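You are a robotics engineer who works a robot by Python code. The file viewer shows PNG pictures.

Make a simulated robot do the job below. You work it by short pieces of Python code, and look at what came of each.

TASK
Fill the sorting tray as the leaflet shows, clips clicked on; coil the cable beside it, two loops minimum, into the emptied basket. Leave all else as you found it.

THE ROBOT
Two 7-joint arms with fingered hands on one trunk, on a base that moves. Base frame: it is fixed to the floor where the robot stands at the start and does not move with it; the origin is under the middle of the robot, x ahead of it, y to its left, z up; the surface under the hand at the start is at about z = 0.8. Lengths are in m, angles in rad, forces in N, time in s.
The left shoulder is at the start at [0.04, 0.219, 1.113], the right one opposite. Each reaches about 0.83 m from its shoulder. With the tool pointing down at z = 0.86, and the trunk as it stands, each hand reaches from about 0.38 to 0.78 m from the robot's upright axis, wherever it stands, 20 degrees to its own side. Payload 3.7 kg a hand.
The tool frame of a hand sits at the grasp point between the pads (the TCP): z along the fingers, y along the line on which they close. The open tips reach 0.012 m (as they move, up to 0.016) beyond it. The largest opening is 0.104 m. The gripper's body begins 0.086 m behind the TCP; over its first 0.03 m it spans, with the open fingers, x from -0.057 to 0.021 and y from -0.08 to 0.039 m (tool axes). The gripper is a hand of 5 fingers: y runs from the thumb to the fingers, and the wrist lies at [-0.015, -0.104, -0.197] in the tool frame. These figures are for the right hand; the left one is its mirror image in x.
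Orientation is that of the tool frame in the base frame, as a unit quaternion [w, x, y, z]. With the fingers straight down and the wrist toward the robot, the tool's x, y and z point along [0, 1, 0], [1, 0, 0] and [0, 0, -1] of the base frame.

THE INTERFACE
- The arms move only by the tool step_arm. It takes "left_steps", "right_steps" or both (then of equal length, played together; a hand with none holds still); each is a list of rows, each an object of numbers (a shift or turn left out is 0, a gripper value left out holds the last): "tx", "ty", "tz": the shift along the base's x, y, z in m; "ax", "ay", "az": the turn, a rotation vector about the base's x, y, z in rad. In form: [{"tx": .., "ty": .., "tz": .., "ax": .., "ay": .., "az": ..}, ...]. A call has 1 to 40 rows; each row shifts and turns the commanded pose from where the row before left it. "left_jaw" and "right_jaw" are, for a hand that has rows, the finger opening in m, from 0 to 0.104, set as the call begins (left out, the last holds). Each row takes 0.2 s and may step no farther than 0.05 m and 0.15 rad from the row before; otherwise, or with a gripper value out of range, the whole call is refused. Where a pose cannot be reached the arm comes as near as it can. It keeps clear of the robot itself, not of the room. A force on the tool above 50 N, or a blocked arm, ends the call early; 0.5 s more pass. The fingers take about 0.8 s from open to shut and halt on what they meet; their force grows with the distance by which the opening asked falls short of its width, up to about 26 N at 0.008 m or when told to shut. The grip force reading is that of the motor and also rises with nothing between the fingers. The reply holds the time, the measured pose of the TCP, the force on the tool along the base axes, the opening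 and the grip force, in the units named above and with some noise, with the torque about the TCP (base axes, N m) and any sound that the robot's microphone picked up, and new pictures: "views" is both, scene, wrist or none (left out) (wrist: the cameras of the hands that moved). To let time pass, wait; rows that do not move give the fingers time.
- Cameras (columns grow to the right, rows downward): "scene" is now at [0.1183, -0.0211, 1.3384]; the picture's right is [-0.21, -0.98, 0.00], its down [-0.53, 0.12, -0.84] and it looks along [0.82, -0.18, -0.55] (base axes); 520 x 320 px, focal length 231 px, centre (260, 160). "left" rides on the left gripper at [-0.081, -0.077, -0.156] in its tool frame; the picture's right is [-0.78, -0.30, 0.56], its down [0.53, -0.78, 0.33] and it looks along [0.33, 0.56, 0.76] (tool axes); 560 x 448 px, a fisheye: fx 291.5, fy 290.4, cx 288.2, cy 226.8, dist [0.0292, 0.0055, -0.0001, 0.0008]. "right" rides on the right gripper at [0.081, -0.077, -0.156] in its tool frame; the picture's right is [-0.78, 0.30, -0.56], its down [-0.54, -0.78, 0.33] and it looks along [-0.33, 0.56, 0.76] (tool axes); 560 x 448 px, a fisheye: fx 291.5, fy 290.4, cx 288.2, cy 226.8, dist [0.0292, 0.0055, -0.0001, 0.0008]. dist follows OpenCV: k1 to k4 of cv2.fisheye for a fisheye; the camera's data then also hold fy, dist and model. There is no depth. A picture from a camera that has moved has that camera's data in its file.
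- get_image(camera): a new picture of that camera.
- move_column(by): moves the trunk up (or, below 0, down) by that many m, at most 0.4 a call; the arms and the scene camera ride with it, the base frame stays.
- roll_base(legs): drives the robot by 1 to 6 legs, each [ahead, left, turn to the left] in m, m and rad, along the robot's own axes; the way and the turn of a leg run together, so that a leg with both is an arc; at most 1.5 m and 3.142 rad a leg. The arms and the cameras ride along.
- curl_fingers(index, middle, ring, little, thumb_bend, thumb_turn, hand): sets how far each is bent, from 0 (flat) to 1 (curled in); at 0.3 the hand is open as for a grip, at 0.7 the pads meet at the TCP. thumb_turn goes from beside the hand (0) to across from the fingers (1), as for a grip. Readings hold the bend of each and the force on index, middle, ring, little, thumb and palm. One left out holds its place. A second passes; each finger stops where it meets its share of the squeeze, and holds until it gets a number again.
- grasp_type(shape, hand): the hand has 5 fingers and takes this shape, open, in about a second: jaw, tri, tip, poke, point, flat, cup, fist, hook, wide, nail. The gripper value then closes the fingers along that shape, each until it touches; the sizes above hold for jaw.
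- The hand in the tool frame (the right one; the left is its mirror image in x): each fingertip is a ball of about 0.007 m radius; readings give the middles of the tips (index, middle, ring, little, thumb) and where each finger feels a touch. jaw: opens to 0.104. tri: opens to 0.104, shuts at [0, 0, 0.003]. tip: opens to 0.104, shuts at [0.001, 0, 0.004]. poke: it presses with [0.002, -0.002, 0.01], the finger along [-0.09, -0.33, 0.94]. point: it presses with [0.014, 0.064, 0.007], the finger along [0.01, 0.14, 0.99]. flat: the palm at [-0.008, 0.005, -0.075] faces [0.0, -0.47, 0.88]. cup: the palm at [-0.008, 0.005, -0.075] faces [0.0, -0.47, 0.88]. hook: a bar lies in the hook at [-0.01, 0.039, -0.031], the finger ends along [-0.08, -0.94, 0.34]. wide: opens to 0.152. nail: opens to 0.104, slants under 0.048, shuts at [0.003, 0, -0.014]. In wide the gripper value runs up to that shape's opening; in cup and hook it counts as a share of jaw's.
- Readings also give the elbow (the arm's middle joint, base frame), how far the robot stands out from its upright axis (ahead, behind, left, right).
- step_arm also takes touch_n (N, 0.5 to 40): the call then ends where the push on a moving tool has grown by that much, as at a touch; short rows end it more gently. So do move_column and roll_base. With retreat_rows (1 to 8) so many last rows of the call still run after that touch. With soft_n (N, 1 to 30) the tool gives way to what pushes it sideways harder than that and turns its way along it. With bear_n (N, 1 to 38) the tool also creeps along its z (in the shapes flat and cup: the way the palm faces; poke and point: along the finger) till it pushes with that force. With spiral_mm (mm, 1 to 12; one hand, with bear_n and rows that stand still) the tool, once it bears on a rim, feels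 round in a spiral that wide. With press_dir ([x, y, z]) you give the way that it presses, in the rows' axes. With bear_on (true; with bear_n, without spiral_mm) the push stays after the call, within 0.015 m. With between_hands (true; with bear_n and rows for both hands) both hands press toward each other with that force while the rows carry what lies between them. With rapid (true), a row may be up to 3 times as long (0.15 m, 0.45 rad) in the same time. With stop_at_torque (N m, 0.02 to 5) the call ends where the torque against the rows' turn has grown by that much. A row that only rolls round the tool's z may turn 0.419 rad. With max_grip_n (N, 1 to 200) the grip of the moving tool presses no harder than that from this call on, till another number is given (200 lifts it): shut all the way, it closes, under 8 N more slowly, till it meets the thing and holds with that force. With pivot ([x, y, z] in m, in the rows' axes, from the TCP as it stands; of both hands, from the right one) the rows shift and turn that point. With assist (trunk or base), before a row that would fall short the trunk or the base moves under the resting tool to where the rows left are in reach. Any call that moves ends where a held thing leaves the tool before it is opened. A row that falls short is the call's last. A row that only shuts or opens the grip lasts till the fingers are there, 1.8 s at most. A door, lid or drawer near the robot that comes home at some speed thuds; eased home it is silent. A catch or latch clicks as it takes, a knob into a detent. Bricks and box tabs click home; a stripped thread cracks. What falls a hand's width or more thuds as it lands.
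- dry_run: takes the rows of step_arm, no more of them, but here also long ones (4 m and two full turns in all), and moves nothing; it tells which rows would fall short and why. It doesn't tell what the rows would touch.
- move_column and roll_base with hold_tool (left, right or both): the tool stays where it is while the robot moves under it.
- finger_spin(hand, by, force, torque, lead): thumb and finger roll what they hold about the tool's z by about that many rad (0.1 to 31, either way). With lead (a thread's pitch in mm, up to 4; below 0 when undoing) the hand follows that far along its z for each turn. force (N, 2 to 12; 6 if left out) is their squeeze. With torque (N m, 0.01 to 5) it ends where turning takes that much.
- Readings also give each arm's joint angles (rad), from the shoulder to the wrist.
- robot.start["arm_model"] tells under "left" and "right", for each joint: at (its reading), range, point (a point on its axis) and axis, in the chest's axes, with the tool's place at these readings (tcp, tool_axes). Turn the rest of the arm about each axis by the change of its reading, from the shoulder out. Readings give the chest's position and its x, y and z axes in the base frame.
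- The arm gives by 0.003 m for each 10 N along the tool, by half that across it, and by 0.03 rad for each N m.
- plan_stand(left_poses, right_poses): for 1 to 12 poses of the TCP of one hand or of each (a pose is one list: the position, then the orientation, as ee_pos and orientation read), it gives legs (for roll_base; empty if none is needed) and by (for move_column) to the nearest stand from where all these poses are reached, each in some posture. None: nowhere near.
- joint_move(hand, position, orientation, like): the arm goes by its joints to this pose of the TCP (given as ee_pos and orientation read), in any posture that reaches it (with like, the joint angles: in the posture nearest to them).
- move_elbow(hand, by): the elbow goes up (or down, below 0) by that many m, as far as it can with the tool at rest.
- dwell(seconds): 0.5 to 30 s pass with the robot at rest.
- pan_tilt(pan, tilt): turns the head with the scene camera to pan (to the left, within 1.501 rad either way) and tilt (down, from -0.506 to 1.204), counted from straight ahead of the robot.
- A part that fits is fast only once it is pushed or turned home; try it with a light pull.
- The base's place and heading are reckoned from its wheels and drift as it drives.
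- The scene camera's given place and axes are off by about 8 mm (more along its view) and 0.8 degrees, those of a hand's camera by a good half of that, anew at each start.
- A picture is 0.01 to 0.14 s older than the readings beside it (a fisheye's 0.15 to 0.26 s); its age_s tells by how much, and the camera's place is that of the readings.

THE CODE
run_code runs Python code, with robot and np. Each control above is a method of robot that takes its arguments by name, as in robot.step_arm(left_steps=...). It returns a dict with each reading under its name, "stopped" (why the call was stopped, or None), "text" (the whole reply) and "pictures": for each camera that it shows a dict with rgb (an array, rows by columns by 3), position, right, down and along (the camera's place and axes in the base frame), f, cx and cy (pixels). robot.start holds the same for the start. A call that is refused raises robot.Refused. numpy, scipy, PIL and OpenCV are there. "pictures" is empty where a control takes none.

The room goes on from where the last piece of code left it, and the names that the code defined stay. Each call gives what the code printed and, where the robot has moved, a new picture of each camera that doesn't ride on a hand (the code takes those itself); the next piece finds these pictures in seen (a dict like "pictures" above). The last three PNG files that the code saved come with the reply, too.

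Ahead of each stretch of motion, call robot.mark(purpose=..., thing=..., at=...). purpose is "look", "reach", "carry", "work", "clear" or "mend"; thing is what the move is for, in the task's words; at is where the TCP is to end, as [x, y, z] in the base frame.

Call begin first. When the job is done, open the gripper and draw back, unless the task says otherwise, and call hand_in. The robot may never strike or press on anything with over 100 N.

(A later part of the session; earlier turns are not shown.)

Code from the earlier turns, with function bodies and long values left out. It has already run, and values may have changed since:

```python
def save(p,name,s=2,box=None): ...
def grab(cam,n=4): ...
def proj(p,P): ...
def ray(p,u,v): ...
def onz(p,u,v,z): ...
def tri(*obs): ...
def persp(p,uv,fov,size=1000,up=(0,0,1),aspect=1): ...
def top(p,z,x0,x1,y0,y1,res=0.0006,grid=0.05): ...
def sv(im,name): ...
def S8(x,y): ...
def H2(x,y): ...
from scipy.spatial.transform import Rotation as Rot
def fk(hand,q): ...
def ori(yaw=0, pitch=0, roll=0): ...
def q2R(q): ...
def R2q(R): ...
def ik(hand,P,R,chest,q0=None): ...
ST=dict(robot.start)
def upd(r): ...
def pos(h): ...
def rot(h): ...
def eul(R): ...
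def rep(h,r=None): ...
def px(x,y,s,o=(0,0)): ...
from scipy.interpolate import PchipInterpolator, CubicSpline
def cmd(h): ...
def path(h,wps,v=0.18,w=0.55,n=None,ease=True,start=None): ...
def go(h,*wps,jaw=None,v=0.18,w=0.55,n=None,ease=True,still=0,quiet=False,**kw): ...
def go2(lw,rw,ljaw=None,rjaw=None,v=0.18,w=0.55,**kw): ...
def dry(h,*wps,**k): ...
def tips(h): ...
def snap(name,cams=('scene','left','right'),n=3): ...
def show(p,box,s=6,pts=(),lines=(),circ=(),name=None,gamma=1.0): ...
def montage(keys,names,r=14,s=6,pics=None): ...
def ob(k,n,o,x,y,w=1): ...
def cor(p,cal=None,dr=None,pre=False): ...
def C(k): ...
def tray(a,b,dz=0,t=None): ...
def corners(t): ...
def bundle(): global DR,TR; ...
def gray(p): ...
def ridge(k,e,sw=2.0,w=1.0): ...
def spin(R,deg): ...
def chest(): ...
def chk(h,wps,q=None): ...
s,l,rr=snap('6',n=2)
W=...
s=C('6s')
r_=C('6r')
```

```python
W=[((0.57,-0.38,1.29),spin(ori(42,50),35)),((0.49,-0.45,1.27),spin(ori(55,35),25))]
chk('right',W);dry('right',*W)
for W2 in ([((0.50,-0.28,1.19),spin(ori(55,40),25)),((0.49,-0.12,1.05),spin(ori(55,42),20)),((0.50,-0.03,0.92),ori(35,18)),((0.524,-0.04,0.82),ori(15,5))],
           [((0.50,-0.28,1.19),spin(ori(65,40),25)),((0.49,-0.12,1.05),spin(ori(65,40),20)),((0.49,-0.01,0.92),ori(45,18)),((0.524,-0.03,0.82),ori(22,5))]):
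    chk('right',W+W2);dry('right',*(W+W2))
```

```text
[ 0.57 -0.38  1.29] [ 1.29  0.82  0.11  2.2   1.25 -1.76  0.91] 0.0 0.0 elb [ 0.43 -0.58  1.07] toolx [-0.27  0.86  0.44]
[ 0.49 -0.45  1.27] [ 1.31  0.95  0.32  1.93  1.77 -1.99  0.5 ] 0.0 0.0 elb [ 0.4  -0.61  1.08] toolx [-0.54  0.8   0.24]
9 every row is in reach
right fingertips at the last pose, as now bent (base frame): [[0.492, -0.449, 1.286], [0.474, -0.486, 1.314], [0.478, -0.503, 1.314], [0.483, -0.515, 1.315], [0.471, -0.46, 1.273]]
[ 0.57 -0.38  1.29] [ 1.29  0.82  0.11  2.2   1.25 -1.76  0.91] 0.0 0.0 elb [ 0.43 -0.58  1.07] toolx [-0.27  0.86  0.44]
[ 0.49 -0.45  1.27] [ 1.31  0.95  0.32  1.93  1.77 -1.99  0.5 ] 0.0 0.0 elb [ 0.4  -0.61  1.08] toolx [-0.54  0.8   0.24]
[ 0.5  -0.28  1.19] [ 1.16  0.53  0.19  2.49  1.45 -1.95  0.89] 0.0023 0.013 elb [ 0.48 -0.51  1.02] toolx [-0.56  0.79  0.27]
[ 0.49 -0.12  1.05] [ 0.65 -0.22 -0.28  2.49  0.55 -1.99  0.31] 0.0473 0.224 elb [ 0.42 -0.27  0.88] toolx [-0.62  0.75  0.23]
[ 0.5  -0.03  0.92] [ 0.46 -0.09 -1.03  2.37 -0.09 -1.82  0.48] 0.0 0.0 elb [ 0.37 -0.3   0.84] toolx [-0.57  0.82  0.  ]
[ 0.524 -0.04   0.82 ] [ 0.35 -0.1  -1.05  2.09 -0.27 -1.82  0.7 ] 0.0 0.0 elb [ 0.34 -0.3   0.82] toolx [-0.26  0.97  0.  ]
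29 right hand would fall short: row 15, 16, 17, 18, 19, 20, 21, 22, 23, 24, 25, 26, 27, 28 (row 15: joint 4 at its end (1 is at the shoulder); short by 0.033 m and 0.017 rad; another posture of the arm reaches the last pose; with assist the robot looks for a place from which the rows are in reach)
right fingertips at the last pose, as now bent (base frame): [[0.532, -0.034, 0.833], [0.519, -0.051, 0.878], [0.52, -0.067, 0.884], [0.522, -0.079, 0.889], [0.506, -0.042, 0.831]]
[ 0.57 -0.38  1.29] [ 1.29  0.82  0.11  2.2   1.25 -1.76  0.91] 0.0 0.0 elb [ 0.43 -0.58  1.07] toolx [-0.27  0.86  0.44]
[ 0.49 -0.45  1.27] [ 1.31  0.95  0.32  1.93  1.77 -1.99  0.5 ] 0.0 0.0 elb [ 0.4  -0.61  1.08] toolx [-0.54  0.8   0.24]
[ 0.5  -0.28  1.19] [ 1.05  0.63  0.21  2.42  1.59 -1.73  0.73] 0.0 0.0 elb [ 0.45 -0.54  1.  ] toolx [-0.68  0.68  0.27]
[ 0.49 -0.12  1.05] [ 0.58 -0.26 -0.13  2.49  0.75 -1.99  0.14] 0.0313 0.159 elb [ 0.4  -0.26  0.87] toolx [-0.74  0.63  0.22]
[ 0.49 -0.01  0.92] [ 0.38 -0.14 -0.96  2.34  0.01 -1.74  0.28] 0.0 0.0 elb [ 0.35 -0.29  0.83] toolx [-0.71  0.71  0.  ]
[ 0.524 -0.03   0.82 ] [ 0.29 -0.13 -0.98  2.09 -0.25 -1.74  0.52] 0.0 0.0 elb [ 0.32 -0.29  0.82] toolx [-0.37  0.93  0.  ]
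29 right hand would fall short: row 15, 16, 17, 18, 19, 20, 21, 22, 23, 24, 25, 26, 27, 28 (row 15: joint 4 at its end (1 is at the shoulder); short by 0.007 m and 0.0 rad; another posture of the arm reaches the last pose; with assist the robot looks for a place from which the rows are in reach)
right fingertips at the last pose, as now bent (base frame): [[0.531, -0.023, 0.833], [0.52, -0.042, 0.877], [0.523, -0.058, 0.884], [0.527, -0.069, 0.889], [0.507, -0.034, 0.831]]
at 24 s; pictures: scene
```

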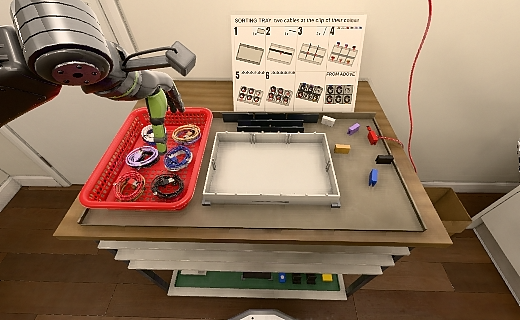

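```python
robot.mark(purpose='carry',thing='cable (to the free strip in front of the tray)',at=[0.49,-0.45,1.27])
r=go2([((0.76,0.13,1.0),ori(0))],W,v=0.16)
s,l,rr=snap('7',n=2);save(s,'a.png',3);save(rr,'b.png',2);save(l,'c.png',2)
import itertools
for P in [(0.50,-0.30,1.2),(0.50,-0.15,1.08),(0.50,-0.06,0.97)]:
    out=[]
    for yw,pt,sp in itertools.product([45,60,75,90],[5,20,35],[0,25]):
        R=spin(ori(yw,pt),sp);q,e,er=ik('right',np.array(P),R,chest(),[1.2,0.7,-0.6,2.1,1.4,-1.5,0.3])
        if e<1e-3 and q[3]<2.42 and q[5]>-1.93: out.append((yw,pt,sp,round(q[3],2),round(q[5],2),round(fk('right',q)[2][3][2]+chest()[2],2)))
    print(P,[tuple(float(x) for x in o) for o in out])
```

```text
l [0.758  0.1285 1.0034] [ 0.   0.1 -0.1] F [-0.7, 0.9, 0.2] M [-0.01, -0.02, -0.03] gap 0.1035 gf 0.1 ff [0.0, 0.0, 0.0, 0.0, 0.1, 0.0] 
r [ 0.4886 -0.4483  1.2661] [25.2 31.5 16.5] F [0.3, 0.7, 0.1] M [0.02, 0.01, 0.0] gap 0.0084 gf 12.2 ff [14.1, 0.0, 0.0, 0.0, 14.2, 0.1]  | left joints allow a turn about the tool's z of: [1.92, -2.269] | right joints allow a turn about the tool's z of: [1.047, -1.571]
(0.5, -0.3, 1.2) [(45.0, 5.0, 0.0, 2.07, -1.9, 1.15), (45.0, 20.0, 0.0, 2.24, -1.67, 1.12), (45.0, 20.0, 25.0, 2.32, -1.83, 1.15), (45.0, 35.0, 0.0, 2.39, -1.53, 1.05), (60.0, 5.0, 0.0, 2.0, -1.88, 1.14), (60.0, 5.0, 25.0, 2.1, -1.93, 1.16), (60.0, 20.0, 0.0, 2.13, -1.66, 1.09), (60.0, 20.0, 25.0, 2.24, -1.69, 1.12), (60.0, 35.0, 0.0, 2.25, -1.54, 1.03), (60.0, 35.0, 25.0, 2.37, -1.53, 1.06), (75.0, 5.0, 0.0, 1.91, -1.9, 1.13), (75.0, 5.0, 25.0, 2.03, -1.88, 1.15), (75.0, 20.0, 0.0, 2.0, -1.72, 1.08), (75.0, 20.0, 25.0, 2.13, -1.65, 1.1), (75.0, 35.0, 0.0, 2.1, -1.6, 1.02), (75.0, 35.0, 25.0, 2.23, -1.52, 1.03), (90.0, 5.0, 25.0, 1.95, -1.89, 1.13), (90.0, 20.0, 0.0, 1.87,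 -1.82, 1.07), (90.0, 20.0, 25.0, 2.01, -1.7, 1.09), (90.0, 35.0, 0.0, 1.93, -1.7, 1.02), (90.0, 35.0, 25.0, 2.07, -1.57, 1.03)]
(0.5, -0.15, 1.08) [(45.0, 5.0, 0.0, 2.34, -1.8, 1.1), (60.0, 5.0, 0.0, 2.28, -1.67, 1.08), (60.0, 5.0, 25.0, 2.35, -1.88, 1.11), (75.0, 5.0, 0.0, 2.2, -1.62, 1.07), (75.0, 5.0, 25.0, 2.31, -1.73, 1.09), (75.0, 20.0, 0.0, 2.33, -1.4, 1.02), (90.0, 5.0, 0.0, 2.09, -1.64, 1.05), (90.0, 5.0, 25.0, 2.24, -1.64, 1.07), (90.0, 20.0, 0.0, 2.18, -1.46, 1.0), (90.0, 20.0, 25.0, 2.33, -1.42, 1.02), (90.0, 35.0, 0.0, 2.24, -1.3, 0.94), (90.0, 35.0, 25.0, 2.4, -1.2, 0.96)]
(0.5, -0.06, 0.97) [(45.0, 5.0, 0.0, 2.31, -1.79, 1.0), (60.0, 5.0, 0.0, 2.27, -1.61, 1.0), (60.0, 5.0, 25.0, 2.31, -1.9, 1.0), (75.0, 5.0, 0.0, 2.19, -1.48, 1.0), (75.0, 5.0, 25.0, 2.29, -1.71, 1.0), (75.0, 20.0, 0.0, 2.32, -1.26, 0.95), (75.0, 35.0, 0.0, 2.39, -0.97, 0.9), (90.0, 5.0, 0.0, 2.09, -1.45, 0.99), (90.0, 5.0, 25.0, 2.23, -1.55, 0.99), (90.0, 20.0, 0.0, 2.18, -1.23, 0.95), (90.0, 20.0, 25.0, 2.33, -1.32, 0.94), (90.0, 35.0, 0.0, 2.21, -1.01, 0.9), (90.0, 35.0, 25.0, 2.37, -1.05, 0.89)]
at 28 s; pictures: scene, a.png, b.png, c.png
```

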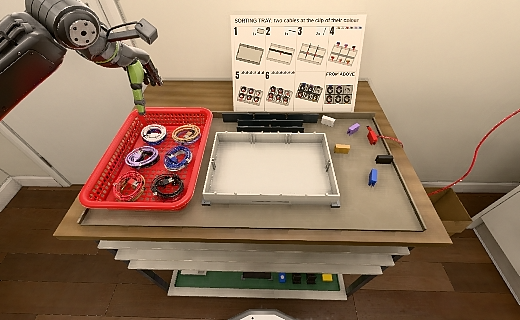

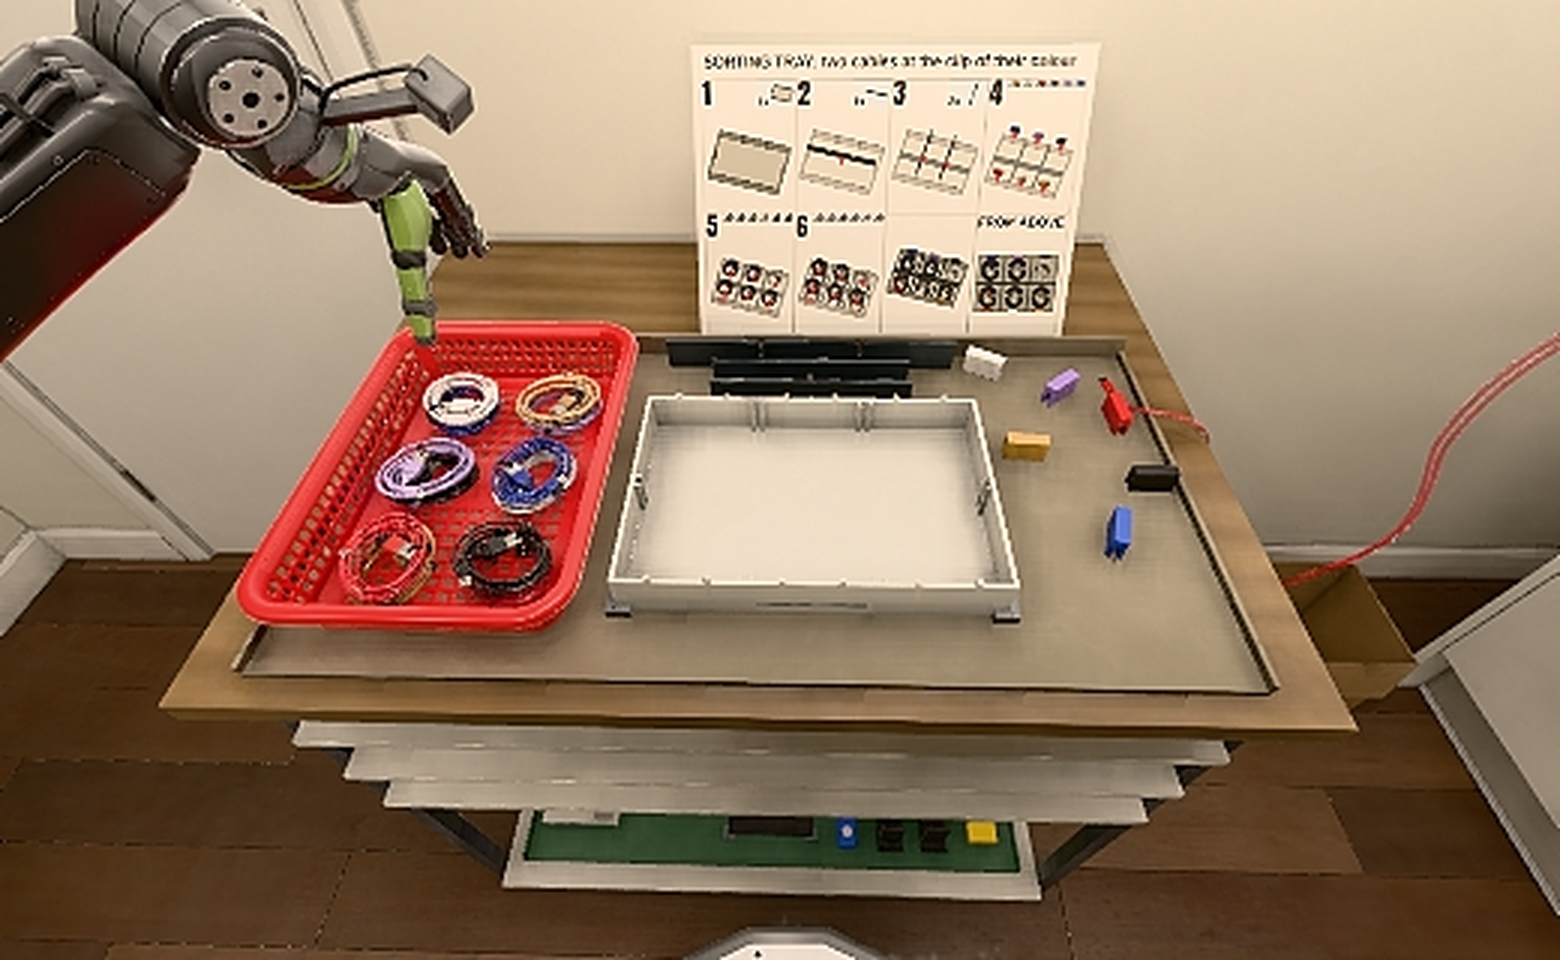

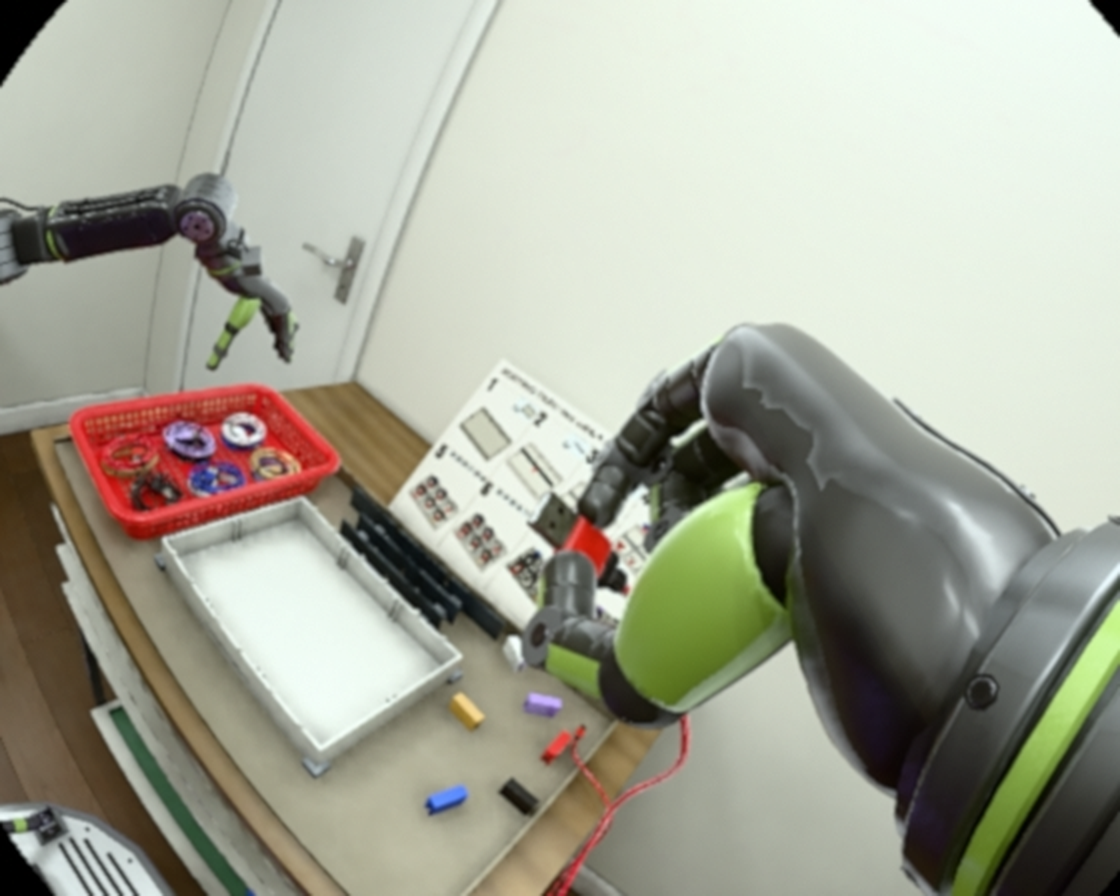

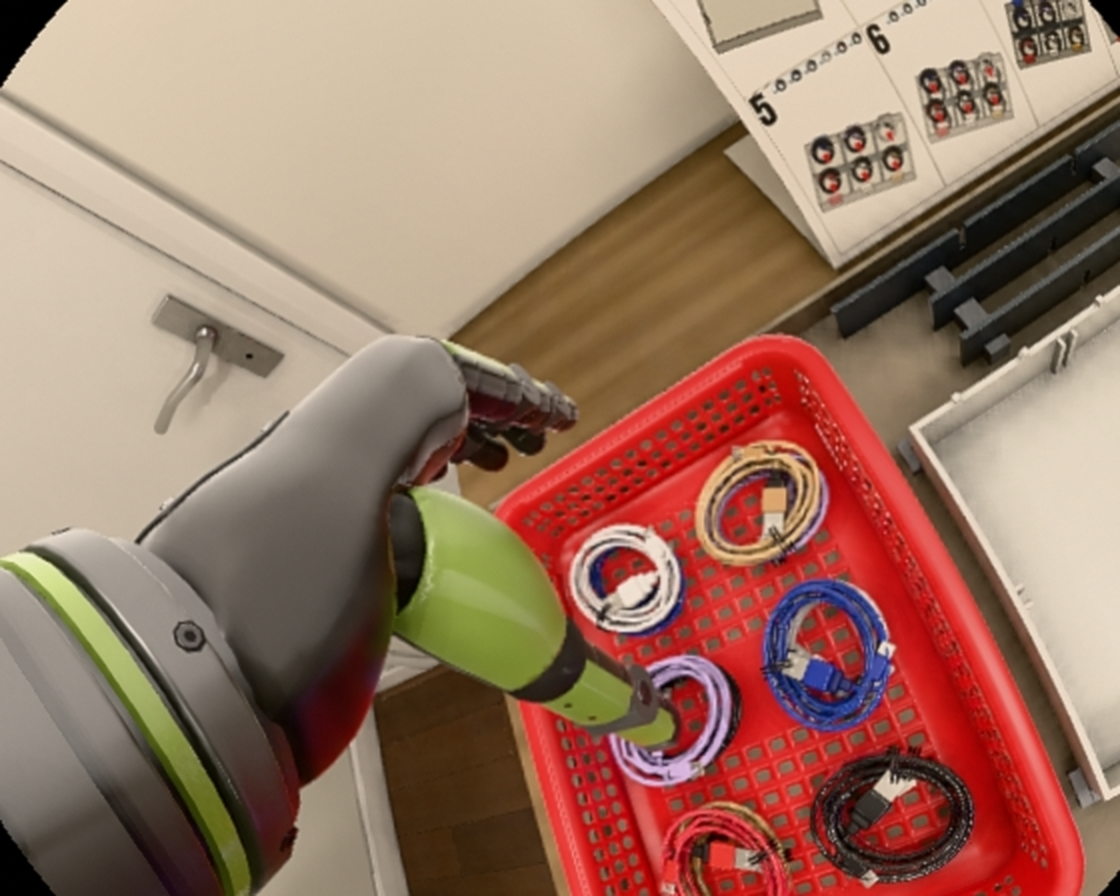

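```python
W=[((0.49,-0.29,1.21),spin(ori(52,15),14)),((0.485,-0.13,1.10),ori(48,2)),((0.485,-0.04,1.0),ori(42,0))]
chk('right',W)
rows,_=path('right',W,v=0.15);d=robot.dry_run(right_steps=rows);print(d['text'][:300])
if 'every row' in d['text']:
    robot.mark(purpose='carry',thing='cable (to the free strip in front of the tray)',at=[0.524,-0.04,0.805])
    r=go('right',*W,v=0.15);print(ST['right_elbow'])
    s,rr=snap('8',('scene','right'),n=1);save(s,'a.png',3);save(rr,'b.png',2)
```

```text
[ 0.49 -0.29  1.21] [ 1.6   0.77 -0.31  2.2   1.76 -1.9   0.79] 0.0 0.0 elb [ 0.45 -0.57  1.14] toolx [-0.62  0.78  0.06]
[ 0.485 -0.13   1.1  ] [ 1.56  0.33 -0.79  2.26  1.45 -1.84  0.97] 0.0 0.0 elb [ 0.53 -0.44  1.12] toolx [-0.74  0.67  0.  ]
[ 0.485 -0.04   1.   ] [ 1.44  0.1  -1.15  2.2   1.06 -1.77  1.17] 0.0 0.0 elb [ 0.54 -0.36  1.08] toolx [-0.67  0.74  0.  ]
every row is in reach
right fingertips at the last pose, as now bent (base frame): [[0.492, -0.033, 1.017], [0.491, -0.05, 1.062], [0.5, -0.063, 1.069], [0.507, -0.073, 1.074], [0.472, -0.048, 1.017]]
r [ 0.4868 -0.0404  1.0002] [41.9 -0.3  0. ] F [-1.3, 0.8, -0.9] M [0.0, 0.04, 0.03] gap 0.0096 gf 12.6 ff [13.6, 0.1, 0.1, 0.1, 13.6, 0.1]  | right joints allow a turn about the tool's z of: [1.92, -3.84]
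[0.5364, -0.3778, 1.1253]
at 33 s; pictures: scene, a.png, b.png
```

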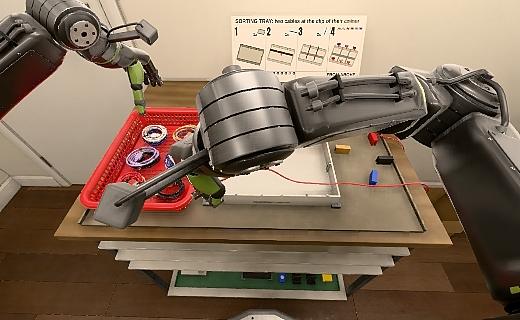

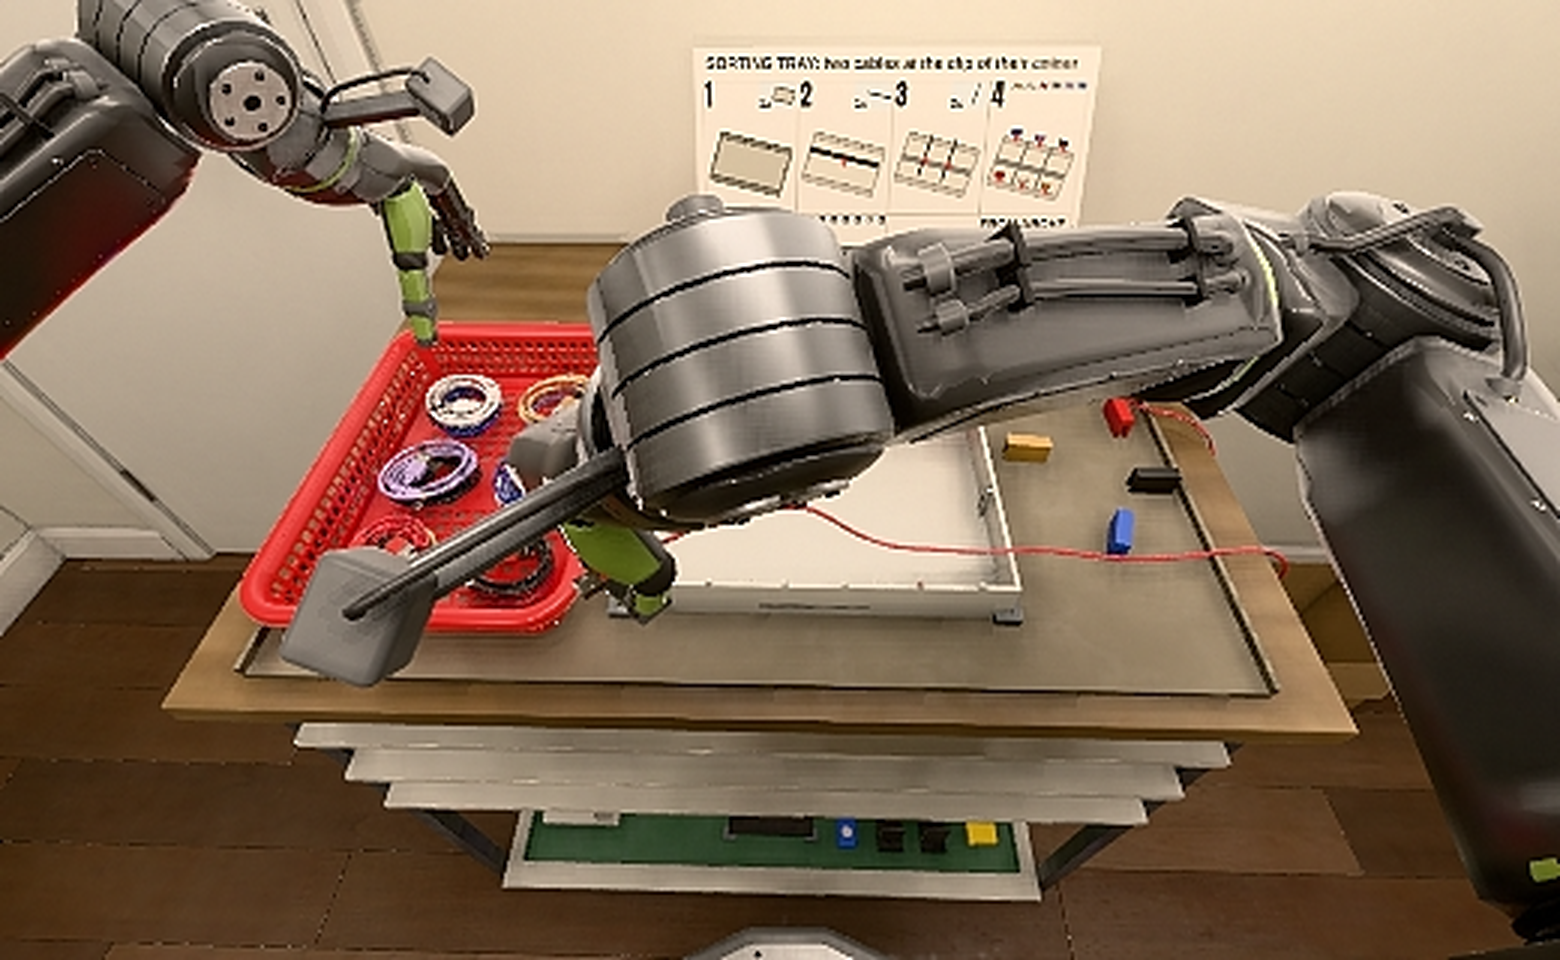

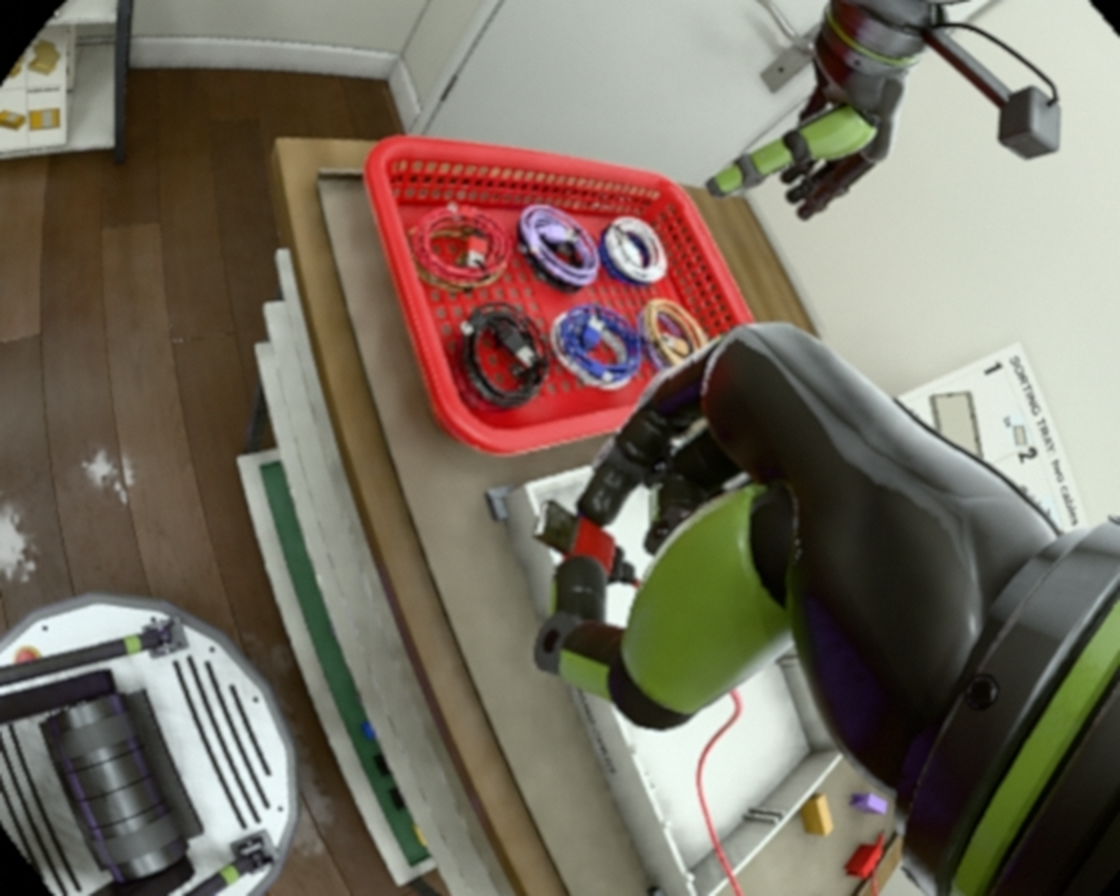

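```python
s,rr=snap('8',('scene','right'),n=2)
def curve_tri(pA,cA,pB,cB):
    cB=np.array(cB,float);t=np.r_[0,np.cumsum(np.linalg.norm(np.diff(cB,axis=0),axis=1))];D=PchipInterpolator(t,cB)(np.linspace(0,t[-1],300))
    out=[]
    for u,v in cA:
        d=ray(pA,u,v);S=np.linspace(0.15,1.0,850);P=pA['position']+S[:,None]*d;q=proj(pB,P)
        dist=np.linalg.norm(q[:,None]-D[None],axis=2).min(1);i=dist.argmin();out.append(np.r_[P[i],dist[i]])
    return np.array(out)
print(np.round(curve_tri(C('8s'),[px(x,y,3) for x,y in [(830,520),(870,540),(920,549),(970,550),(1010,550),(1050,551)]],C('8r'),[px(x,y,2) for x,y in [(735,692),(738,708),(725,728),(705,755),(699,780),(705,812),(720,850),(740,895)]]),3))
show(rr,(300,320,460,448),7,name='a.png');show(s,(250,130,440,230),7,name='b.png')
for W in ([((0.47,0.0,0.96),ori(15,0)),((0.47,0.02,0.89),ori(5,0))],[((0.45,0.0,0.96),ori(25,0)),((0.45,0.02,0.89),ori(20,0))],[((0.45,0.02,0.98),ori(10,-8)),((0.45,0.03,0.89),ori(0,-8))]):
    chk('right',W);dry('right',*W)
```

```text
[[ 0.566 -0.157  0.947  0.179]
 [ 0.579 -0.189  0.907  0.084]
 [ 0.589 -0.231  0.881  0.058]
 [ 0.591 -0.271  0.876  0.051]
 [ 0.585 -0.298  0.884  0.04 ]
 [ 0.621 -0.353  0.832  2.133]]
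[0.47 0.   0.96] [ 1.56 -0.14 -1.42  2.08  1.01 -1.91  1.81] 0.0 0.0 elb [ 0.53 -0.28  1.12] toolx [-0.26  0.97  0.  ]
[0.47 0.02 0.89] [ 1.45 -0.24 -1.6   1.96  0.88 -1.92  1.99] 0.0 0.0 elb [ 0.52 -0.25  1.08] toolx [-0.09  1.    0.  ]
8 every row is in reach
right fingertips at the last pose, as now bent (base frame): [[0.482, 0.022, 0.906], [0.47, 0.009, 0.952], [0.47, -0.007, 0.959], [0.47, -0.019, 0.964], [0.456, 0.019, 0.908]]
[0.45 0.   0.96] [ 1.56 -0.12 -1.41  2.15  1.01 -1.84  1.7 ] 0.0 0.0 elb [ 0.53 -0.29  1.11] toolx [-0.42  0.91  0.  ]
[0.45 0.02 0.89] [ 1.46 -0.19 -1.61  2.07  0.84 -1.8   1.82] 0.0 0.0 elb [ 0.53 -0.27  1.08] toolx [-0.34  0.94  0.  ]
6 every row is in reach
right fingertips at the last pose, as now bent (base frame): [[0.46, 0.025, 0.906], [0.452, 0.009, 0.952], [0.456, -0.007, 0.959], [0.459, -0.018, 0.964], [0.436, 0.015, 0.908]]
[0.45 0.02 0.98] [ 1.62 -0.23 -1.35  1.93  1.2  -1.93  1.87] 0.0 0.0 elb [ 0.53 -0.26  1.14] toolx [-0.17  0.98  0.  ]
[0.45 0.03 0.89] [ 1.48 -0.29 -1.57  1.87  1.06 -1.89  2.08] 0.0 0.0 elb [ 0.52 -0.24  1.09] toolx [0. 1. 0.]
9 every row is in reach
right fingertips at the last pose, as now bent (base frame): [[0.464, 0.031, 0.904], [0.458, 0.019, 0.952], [0.457, 0.003, 0.959], [0.456, -0.009, 0.964], [0.439, 0.03, 0.91]]
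at 33 s; pictures: scene, a.png, b.png
```

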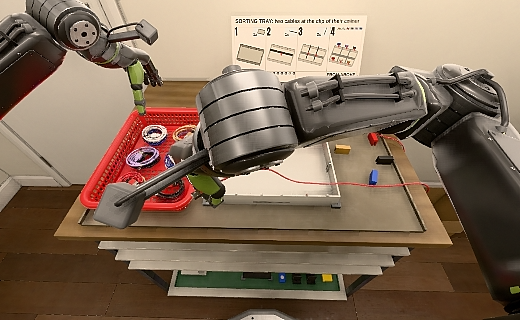

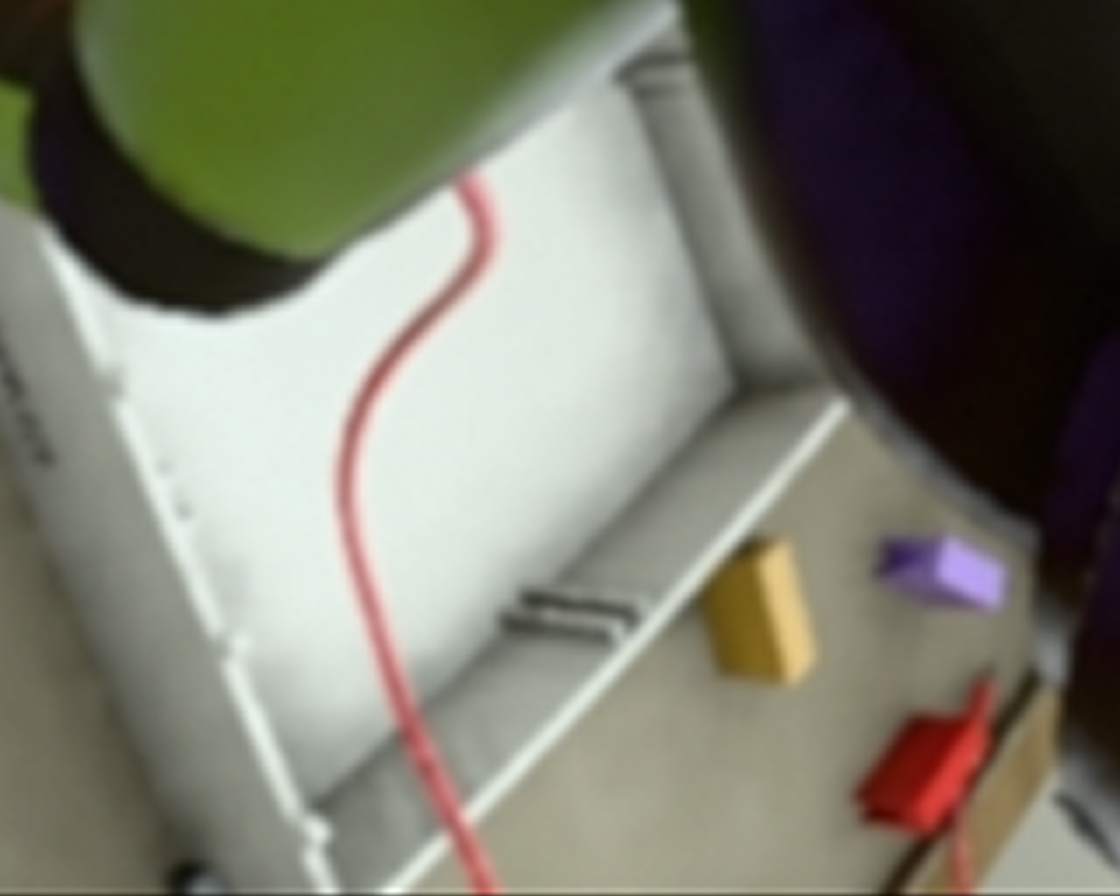

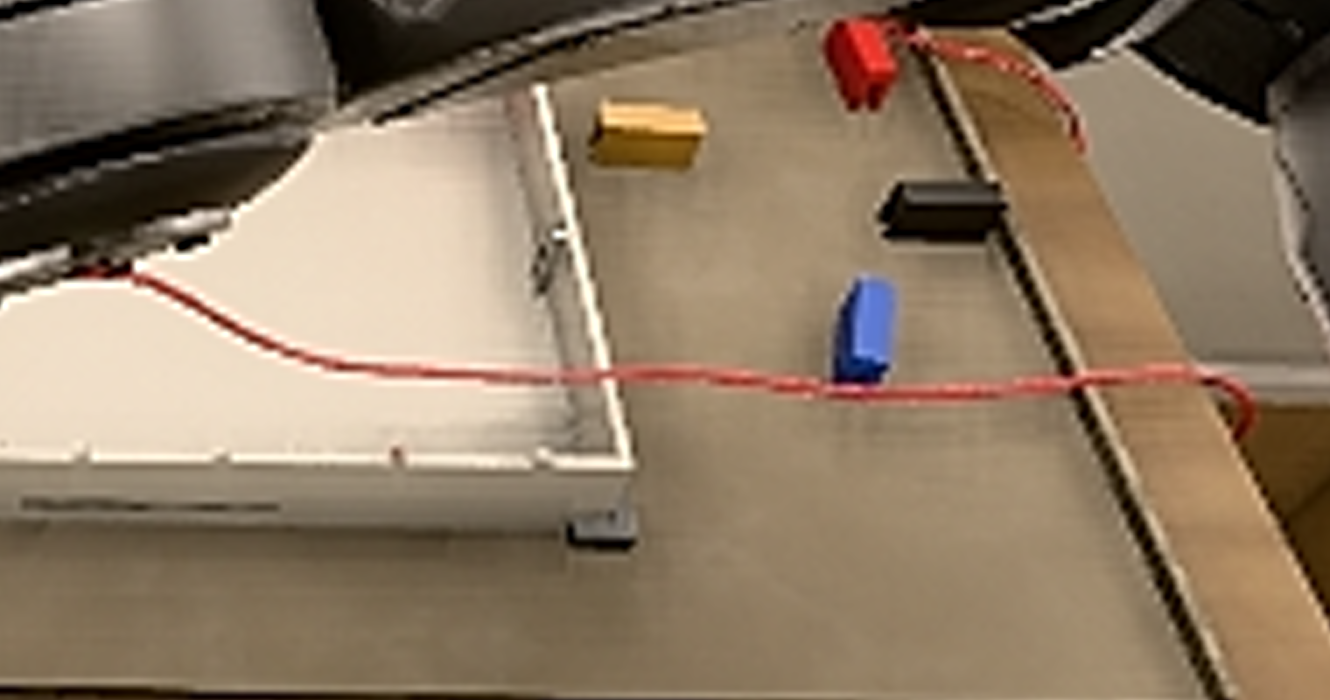

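```python
for W in ([((0.43,0.0,1.04),ori(22,-10))],[((0.43,0.02,1.03),ori(25,-8))],[((0.43,0.02,1.03),ori(18,-14))],[((0.42,0.02,1.02),ori(30,-6))]):
    chk('right',W);rows,_=path('right',W,v=0.12);d=robot.dry_run(right_steps=rows);print(d['text'][:200])
    if 'every row' in d['text']: break
if 'every row' in d['text']:
    r=go('right',*W,v=0.12);print(ST['right_elbow'])
    s,rr=snap('9',('scene','right'),n=1);save(s,'a.png',3);save(rr,'b.png',2)
```

```text
[0.43 0.   1.04] [ 1.76 -0.16 -1.2   1.98  1.4  -1.89  1.69] 0.0 0.0 elb [ 0.53 -0.28  1.18] toolx [-0.37  0.93  0.  ]
every row is in reach
right fingertips at the last pose, as now bent (base frame): [[0.442, 0.006, 1.054], [0.442, -0.007, 1.101], [0.448, -0.022, 1.109], [0.452, -0.033, 1.114], [0.419, -0.005, 1.06]
r [ 0.4308 -0.0012  1.0433] [21.9 -9.8  0.2] F [0.9, 0.4, -0.1] M [0.0, -0.03, 0.02] gap 0.0096 gf 11.5 ff [13.7, 0.1, 0.1, 0.1, 13.7, 0.1]  | right joints allow a turn about the tool's z of: [0.873, -3.142]
[0.5066, -0.305, 1.243]
at 34 s; pictures: scene, a.png, b.png
```

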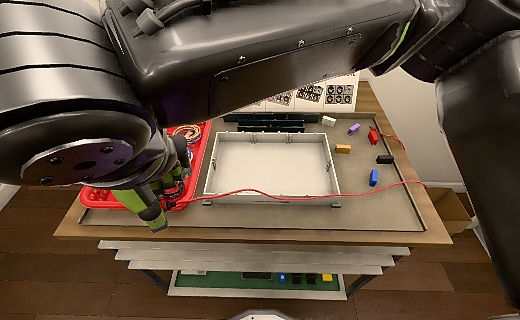

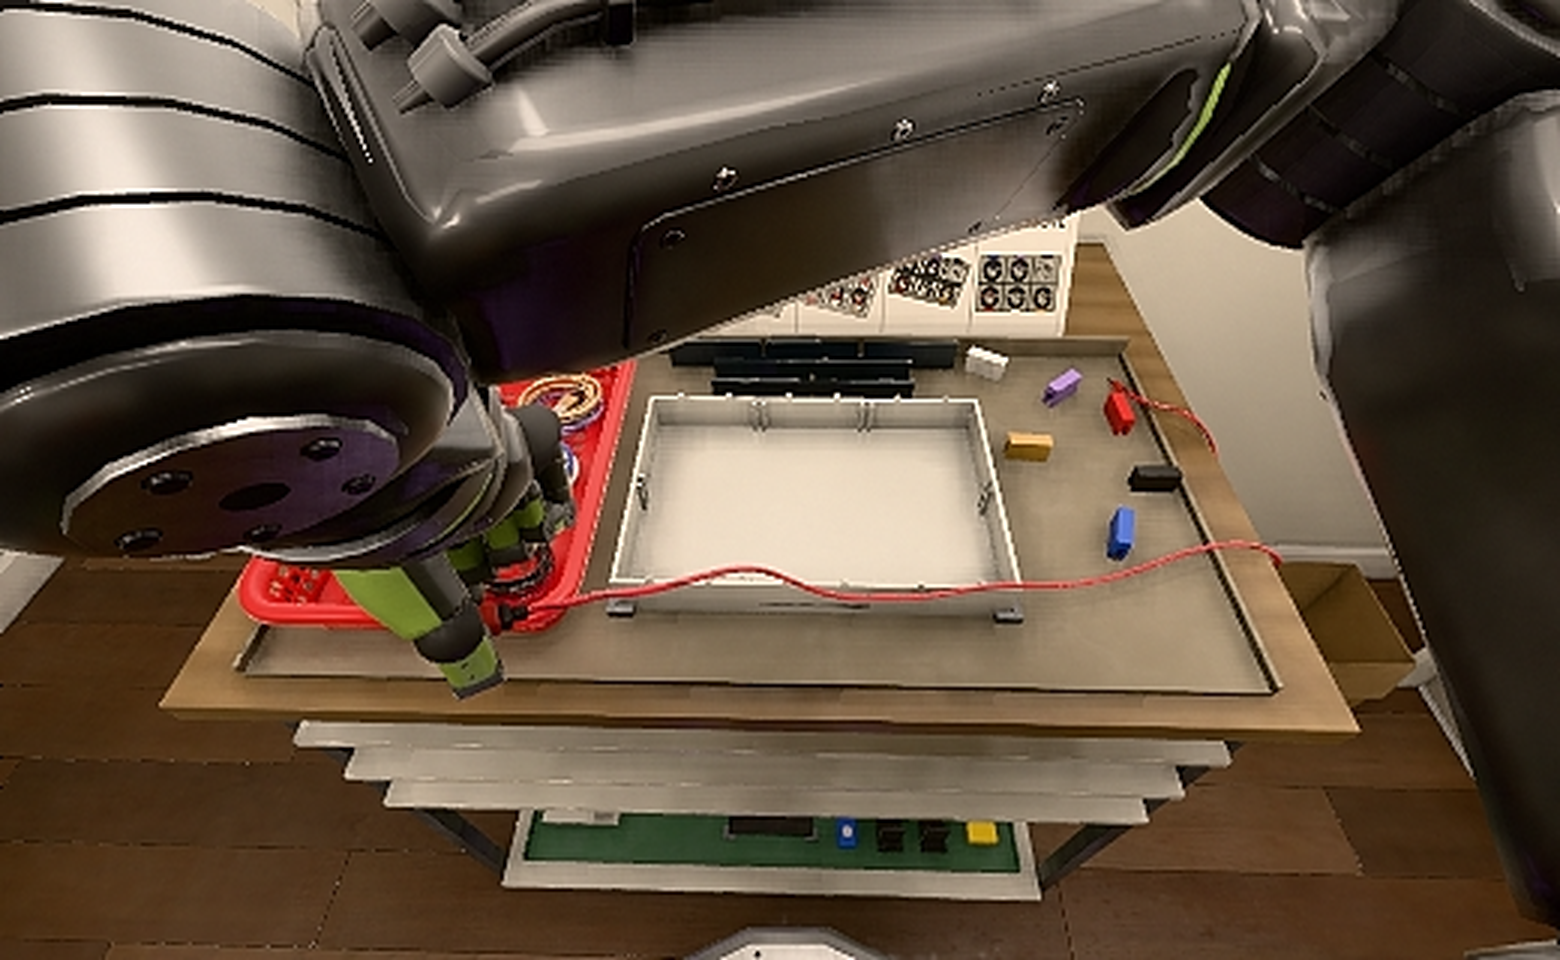

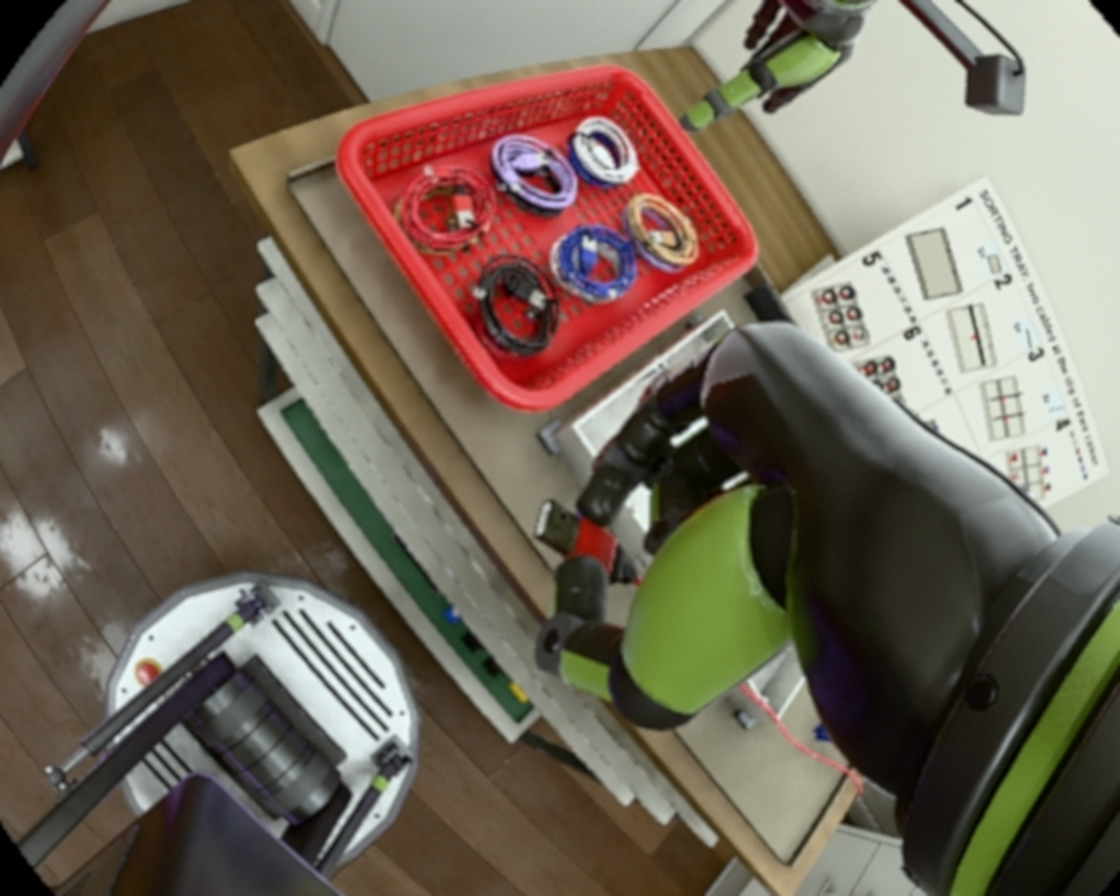

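```python
W=[((0.435,0.015,0.94),ori(18,-6)),((0.47,0.01,0.86),ori(12,0))]
chk('right',W);rows,_=path('right',W,v=0.12);d=robot.dry_run(right_steps=rows);print(d['text'][:200])
if 'every row' in d['text']:
    r=go('right',*W,v=0.12);print(ST['right_elbow'])
    s,rr=snap('10',('scene','right'),n=1);save(s,'a.png',3);save(rr,'b.png',2)
```

```text
[0.435 0.015 0.94 ] [ 1.85 -0.19 -1.59  2.05  1.28 -1.57  1.95] 0.0 0.0 elb [ 0.52 -0.27  1.2 ] toolx [-0.31  0.95  0.  ]
[0.47 0.01 0.86] [ 1.73 -0.23 -1.85  2.02  1.01 -1.54  2.13] 0.0 0.0 elb [ 0.52 -0.26  1.16] toolx [-0.21  0.98  0.  ]
every row is in reach
right fingertips at the last pose, as now bent (base frame): [[0.481, 0.013, 0.876], [0.471, -0.001, 0.922], [0.473, -0.017, 0.929], [0.474, -0.029, 0.934], [0.456, 0.007, 0.878]
r [0.4715 0.0056 0.8621] [12.  -0.2  0.1] F [-0.2, 0.1, 0.2] M [-0.01, 0.05, -0.01] gap 0.0094 gf 12.4 ff [12.5, 0.0, 0.0, 0.0, 12.5, 0.0]  | right joints allow a turn about the tool's z of: [0.873, -1.396]
[0.5279, -0.2741, 1.121]
at 37 s; pictures: scene, a.png, b.png
```

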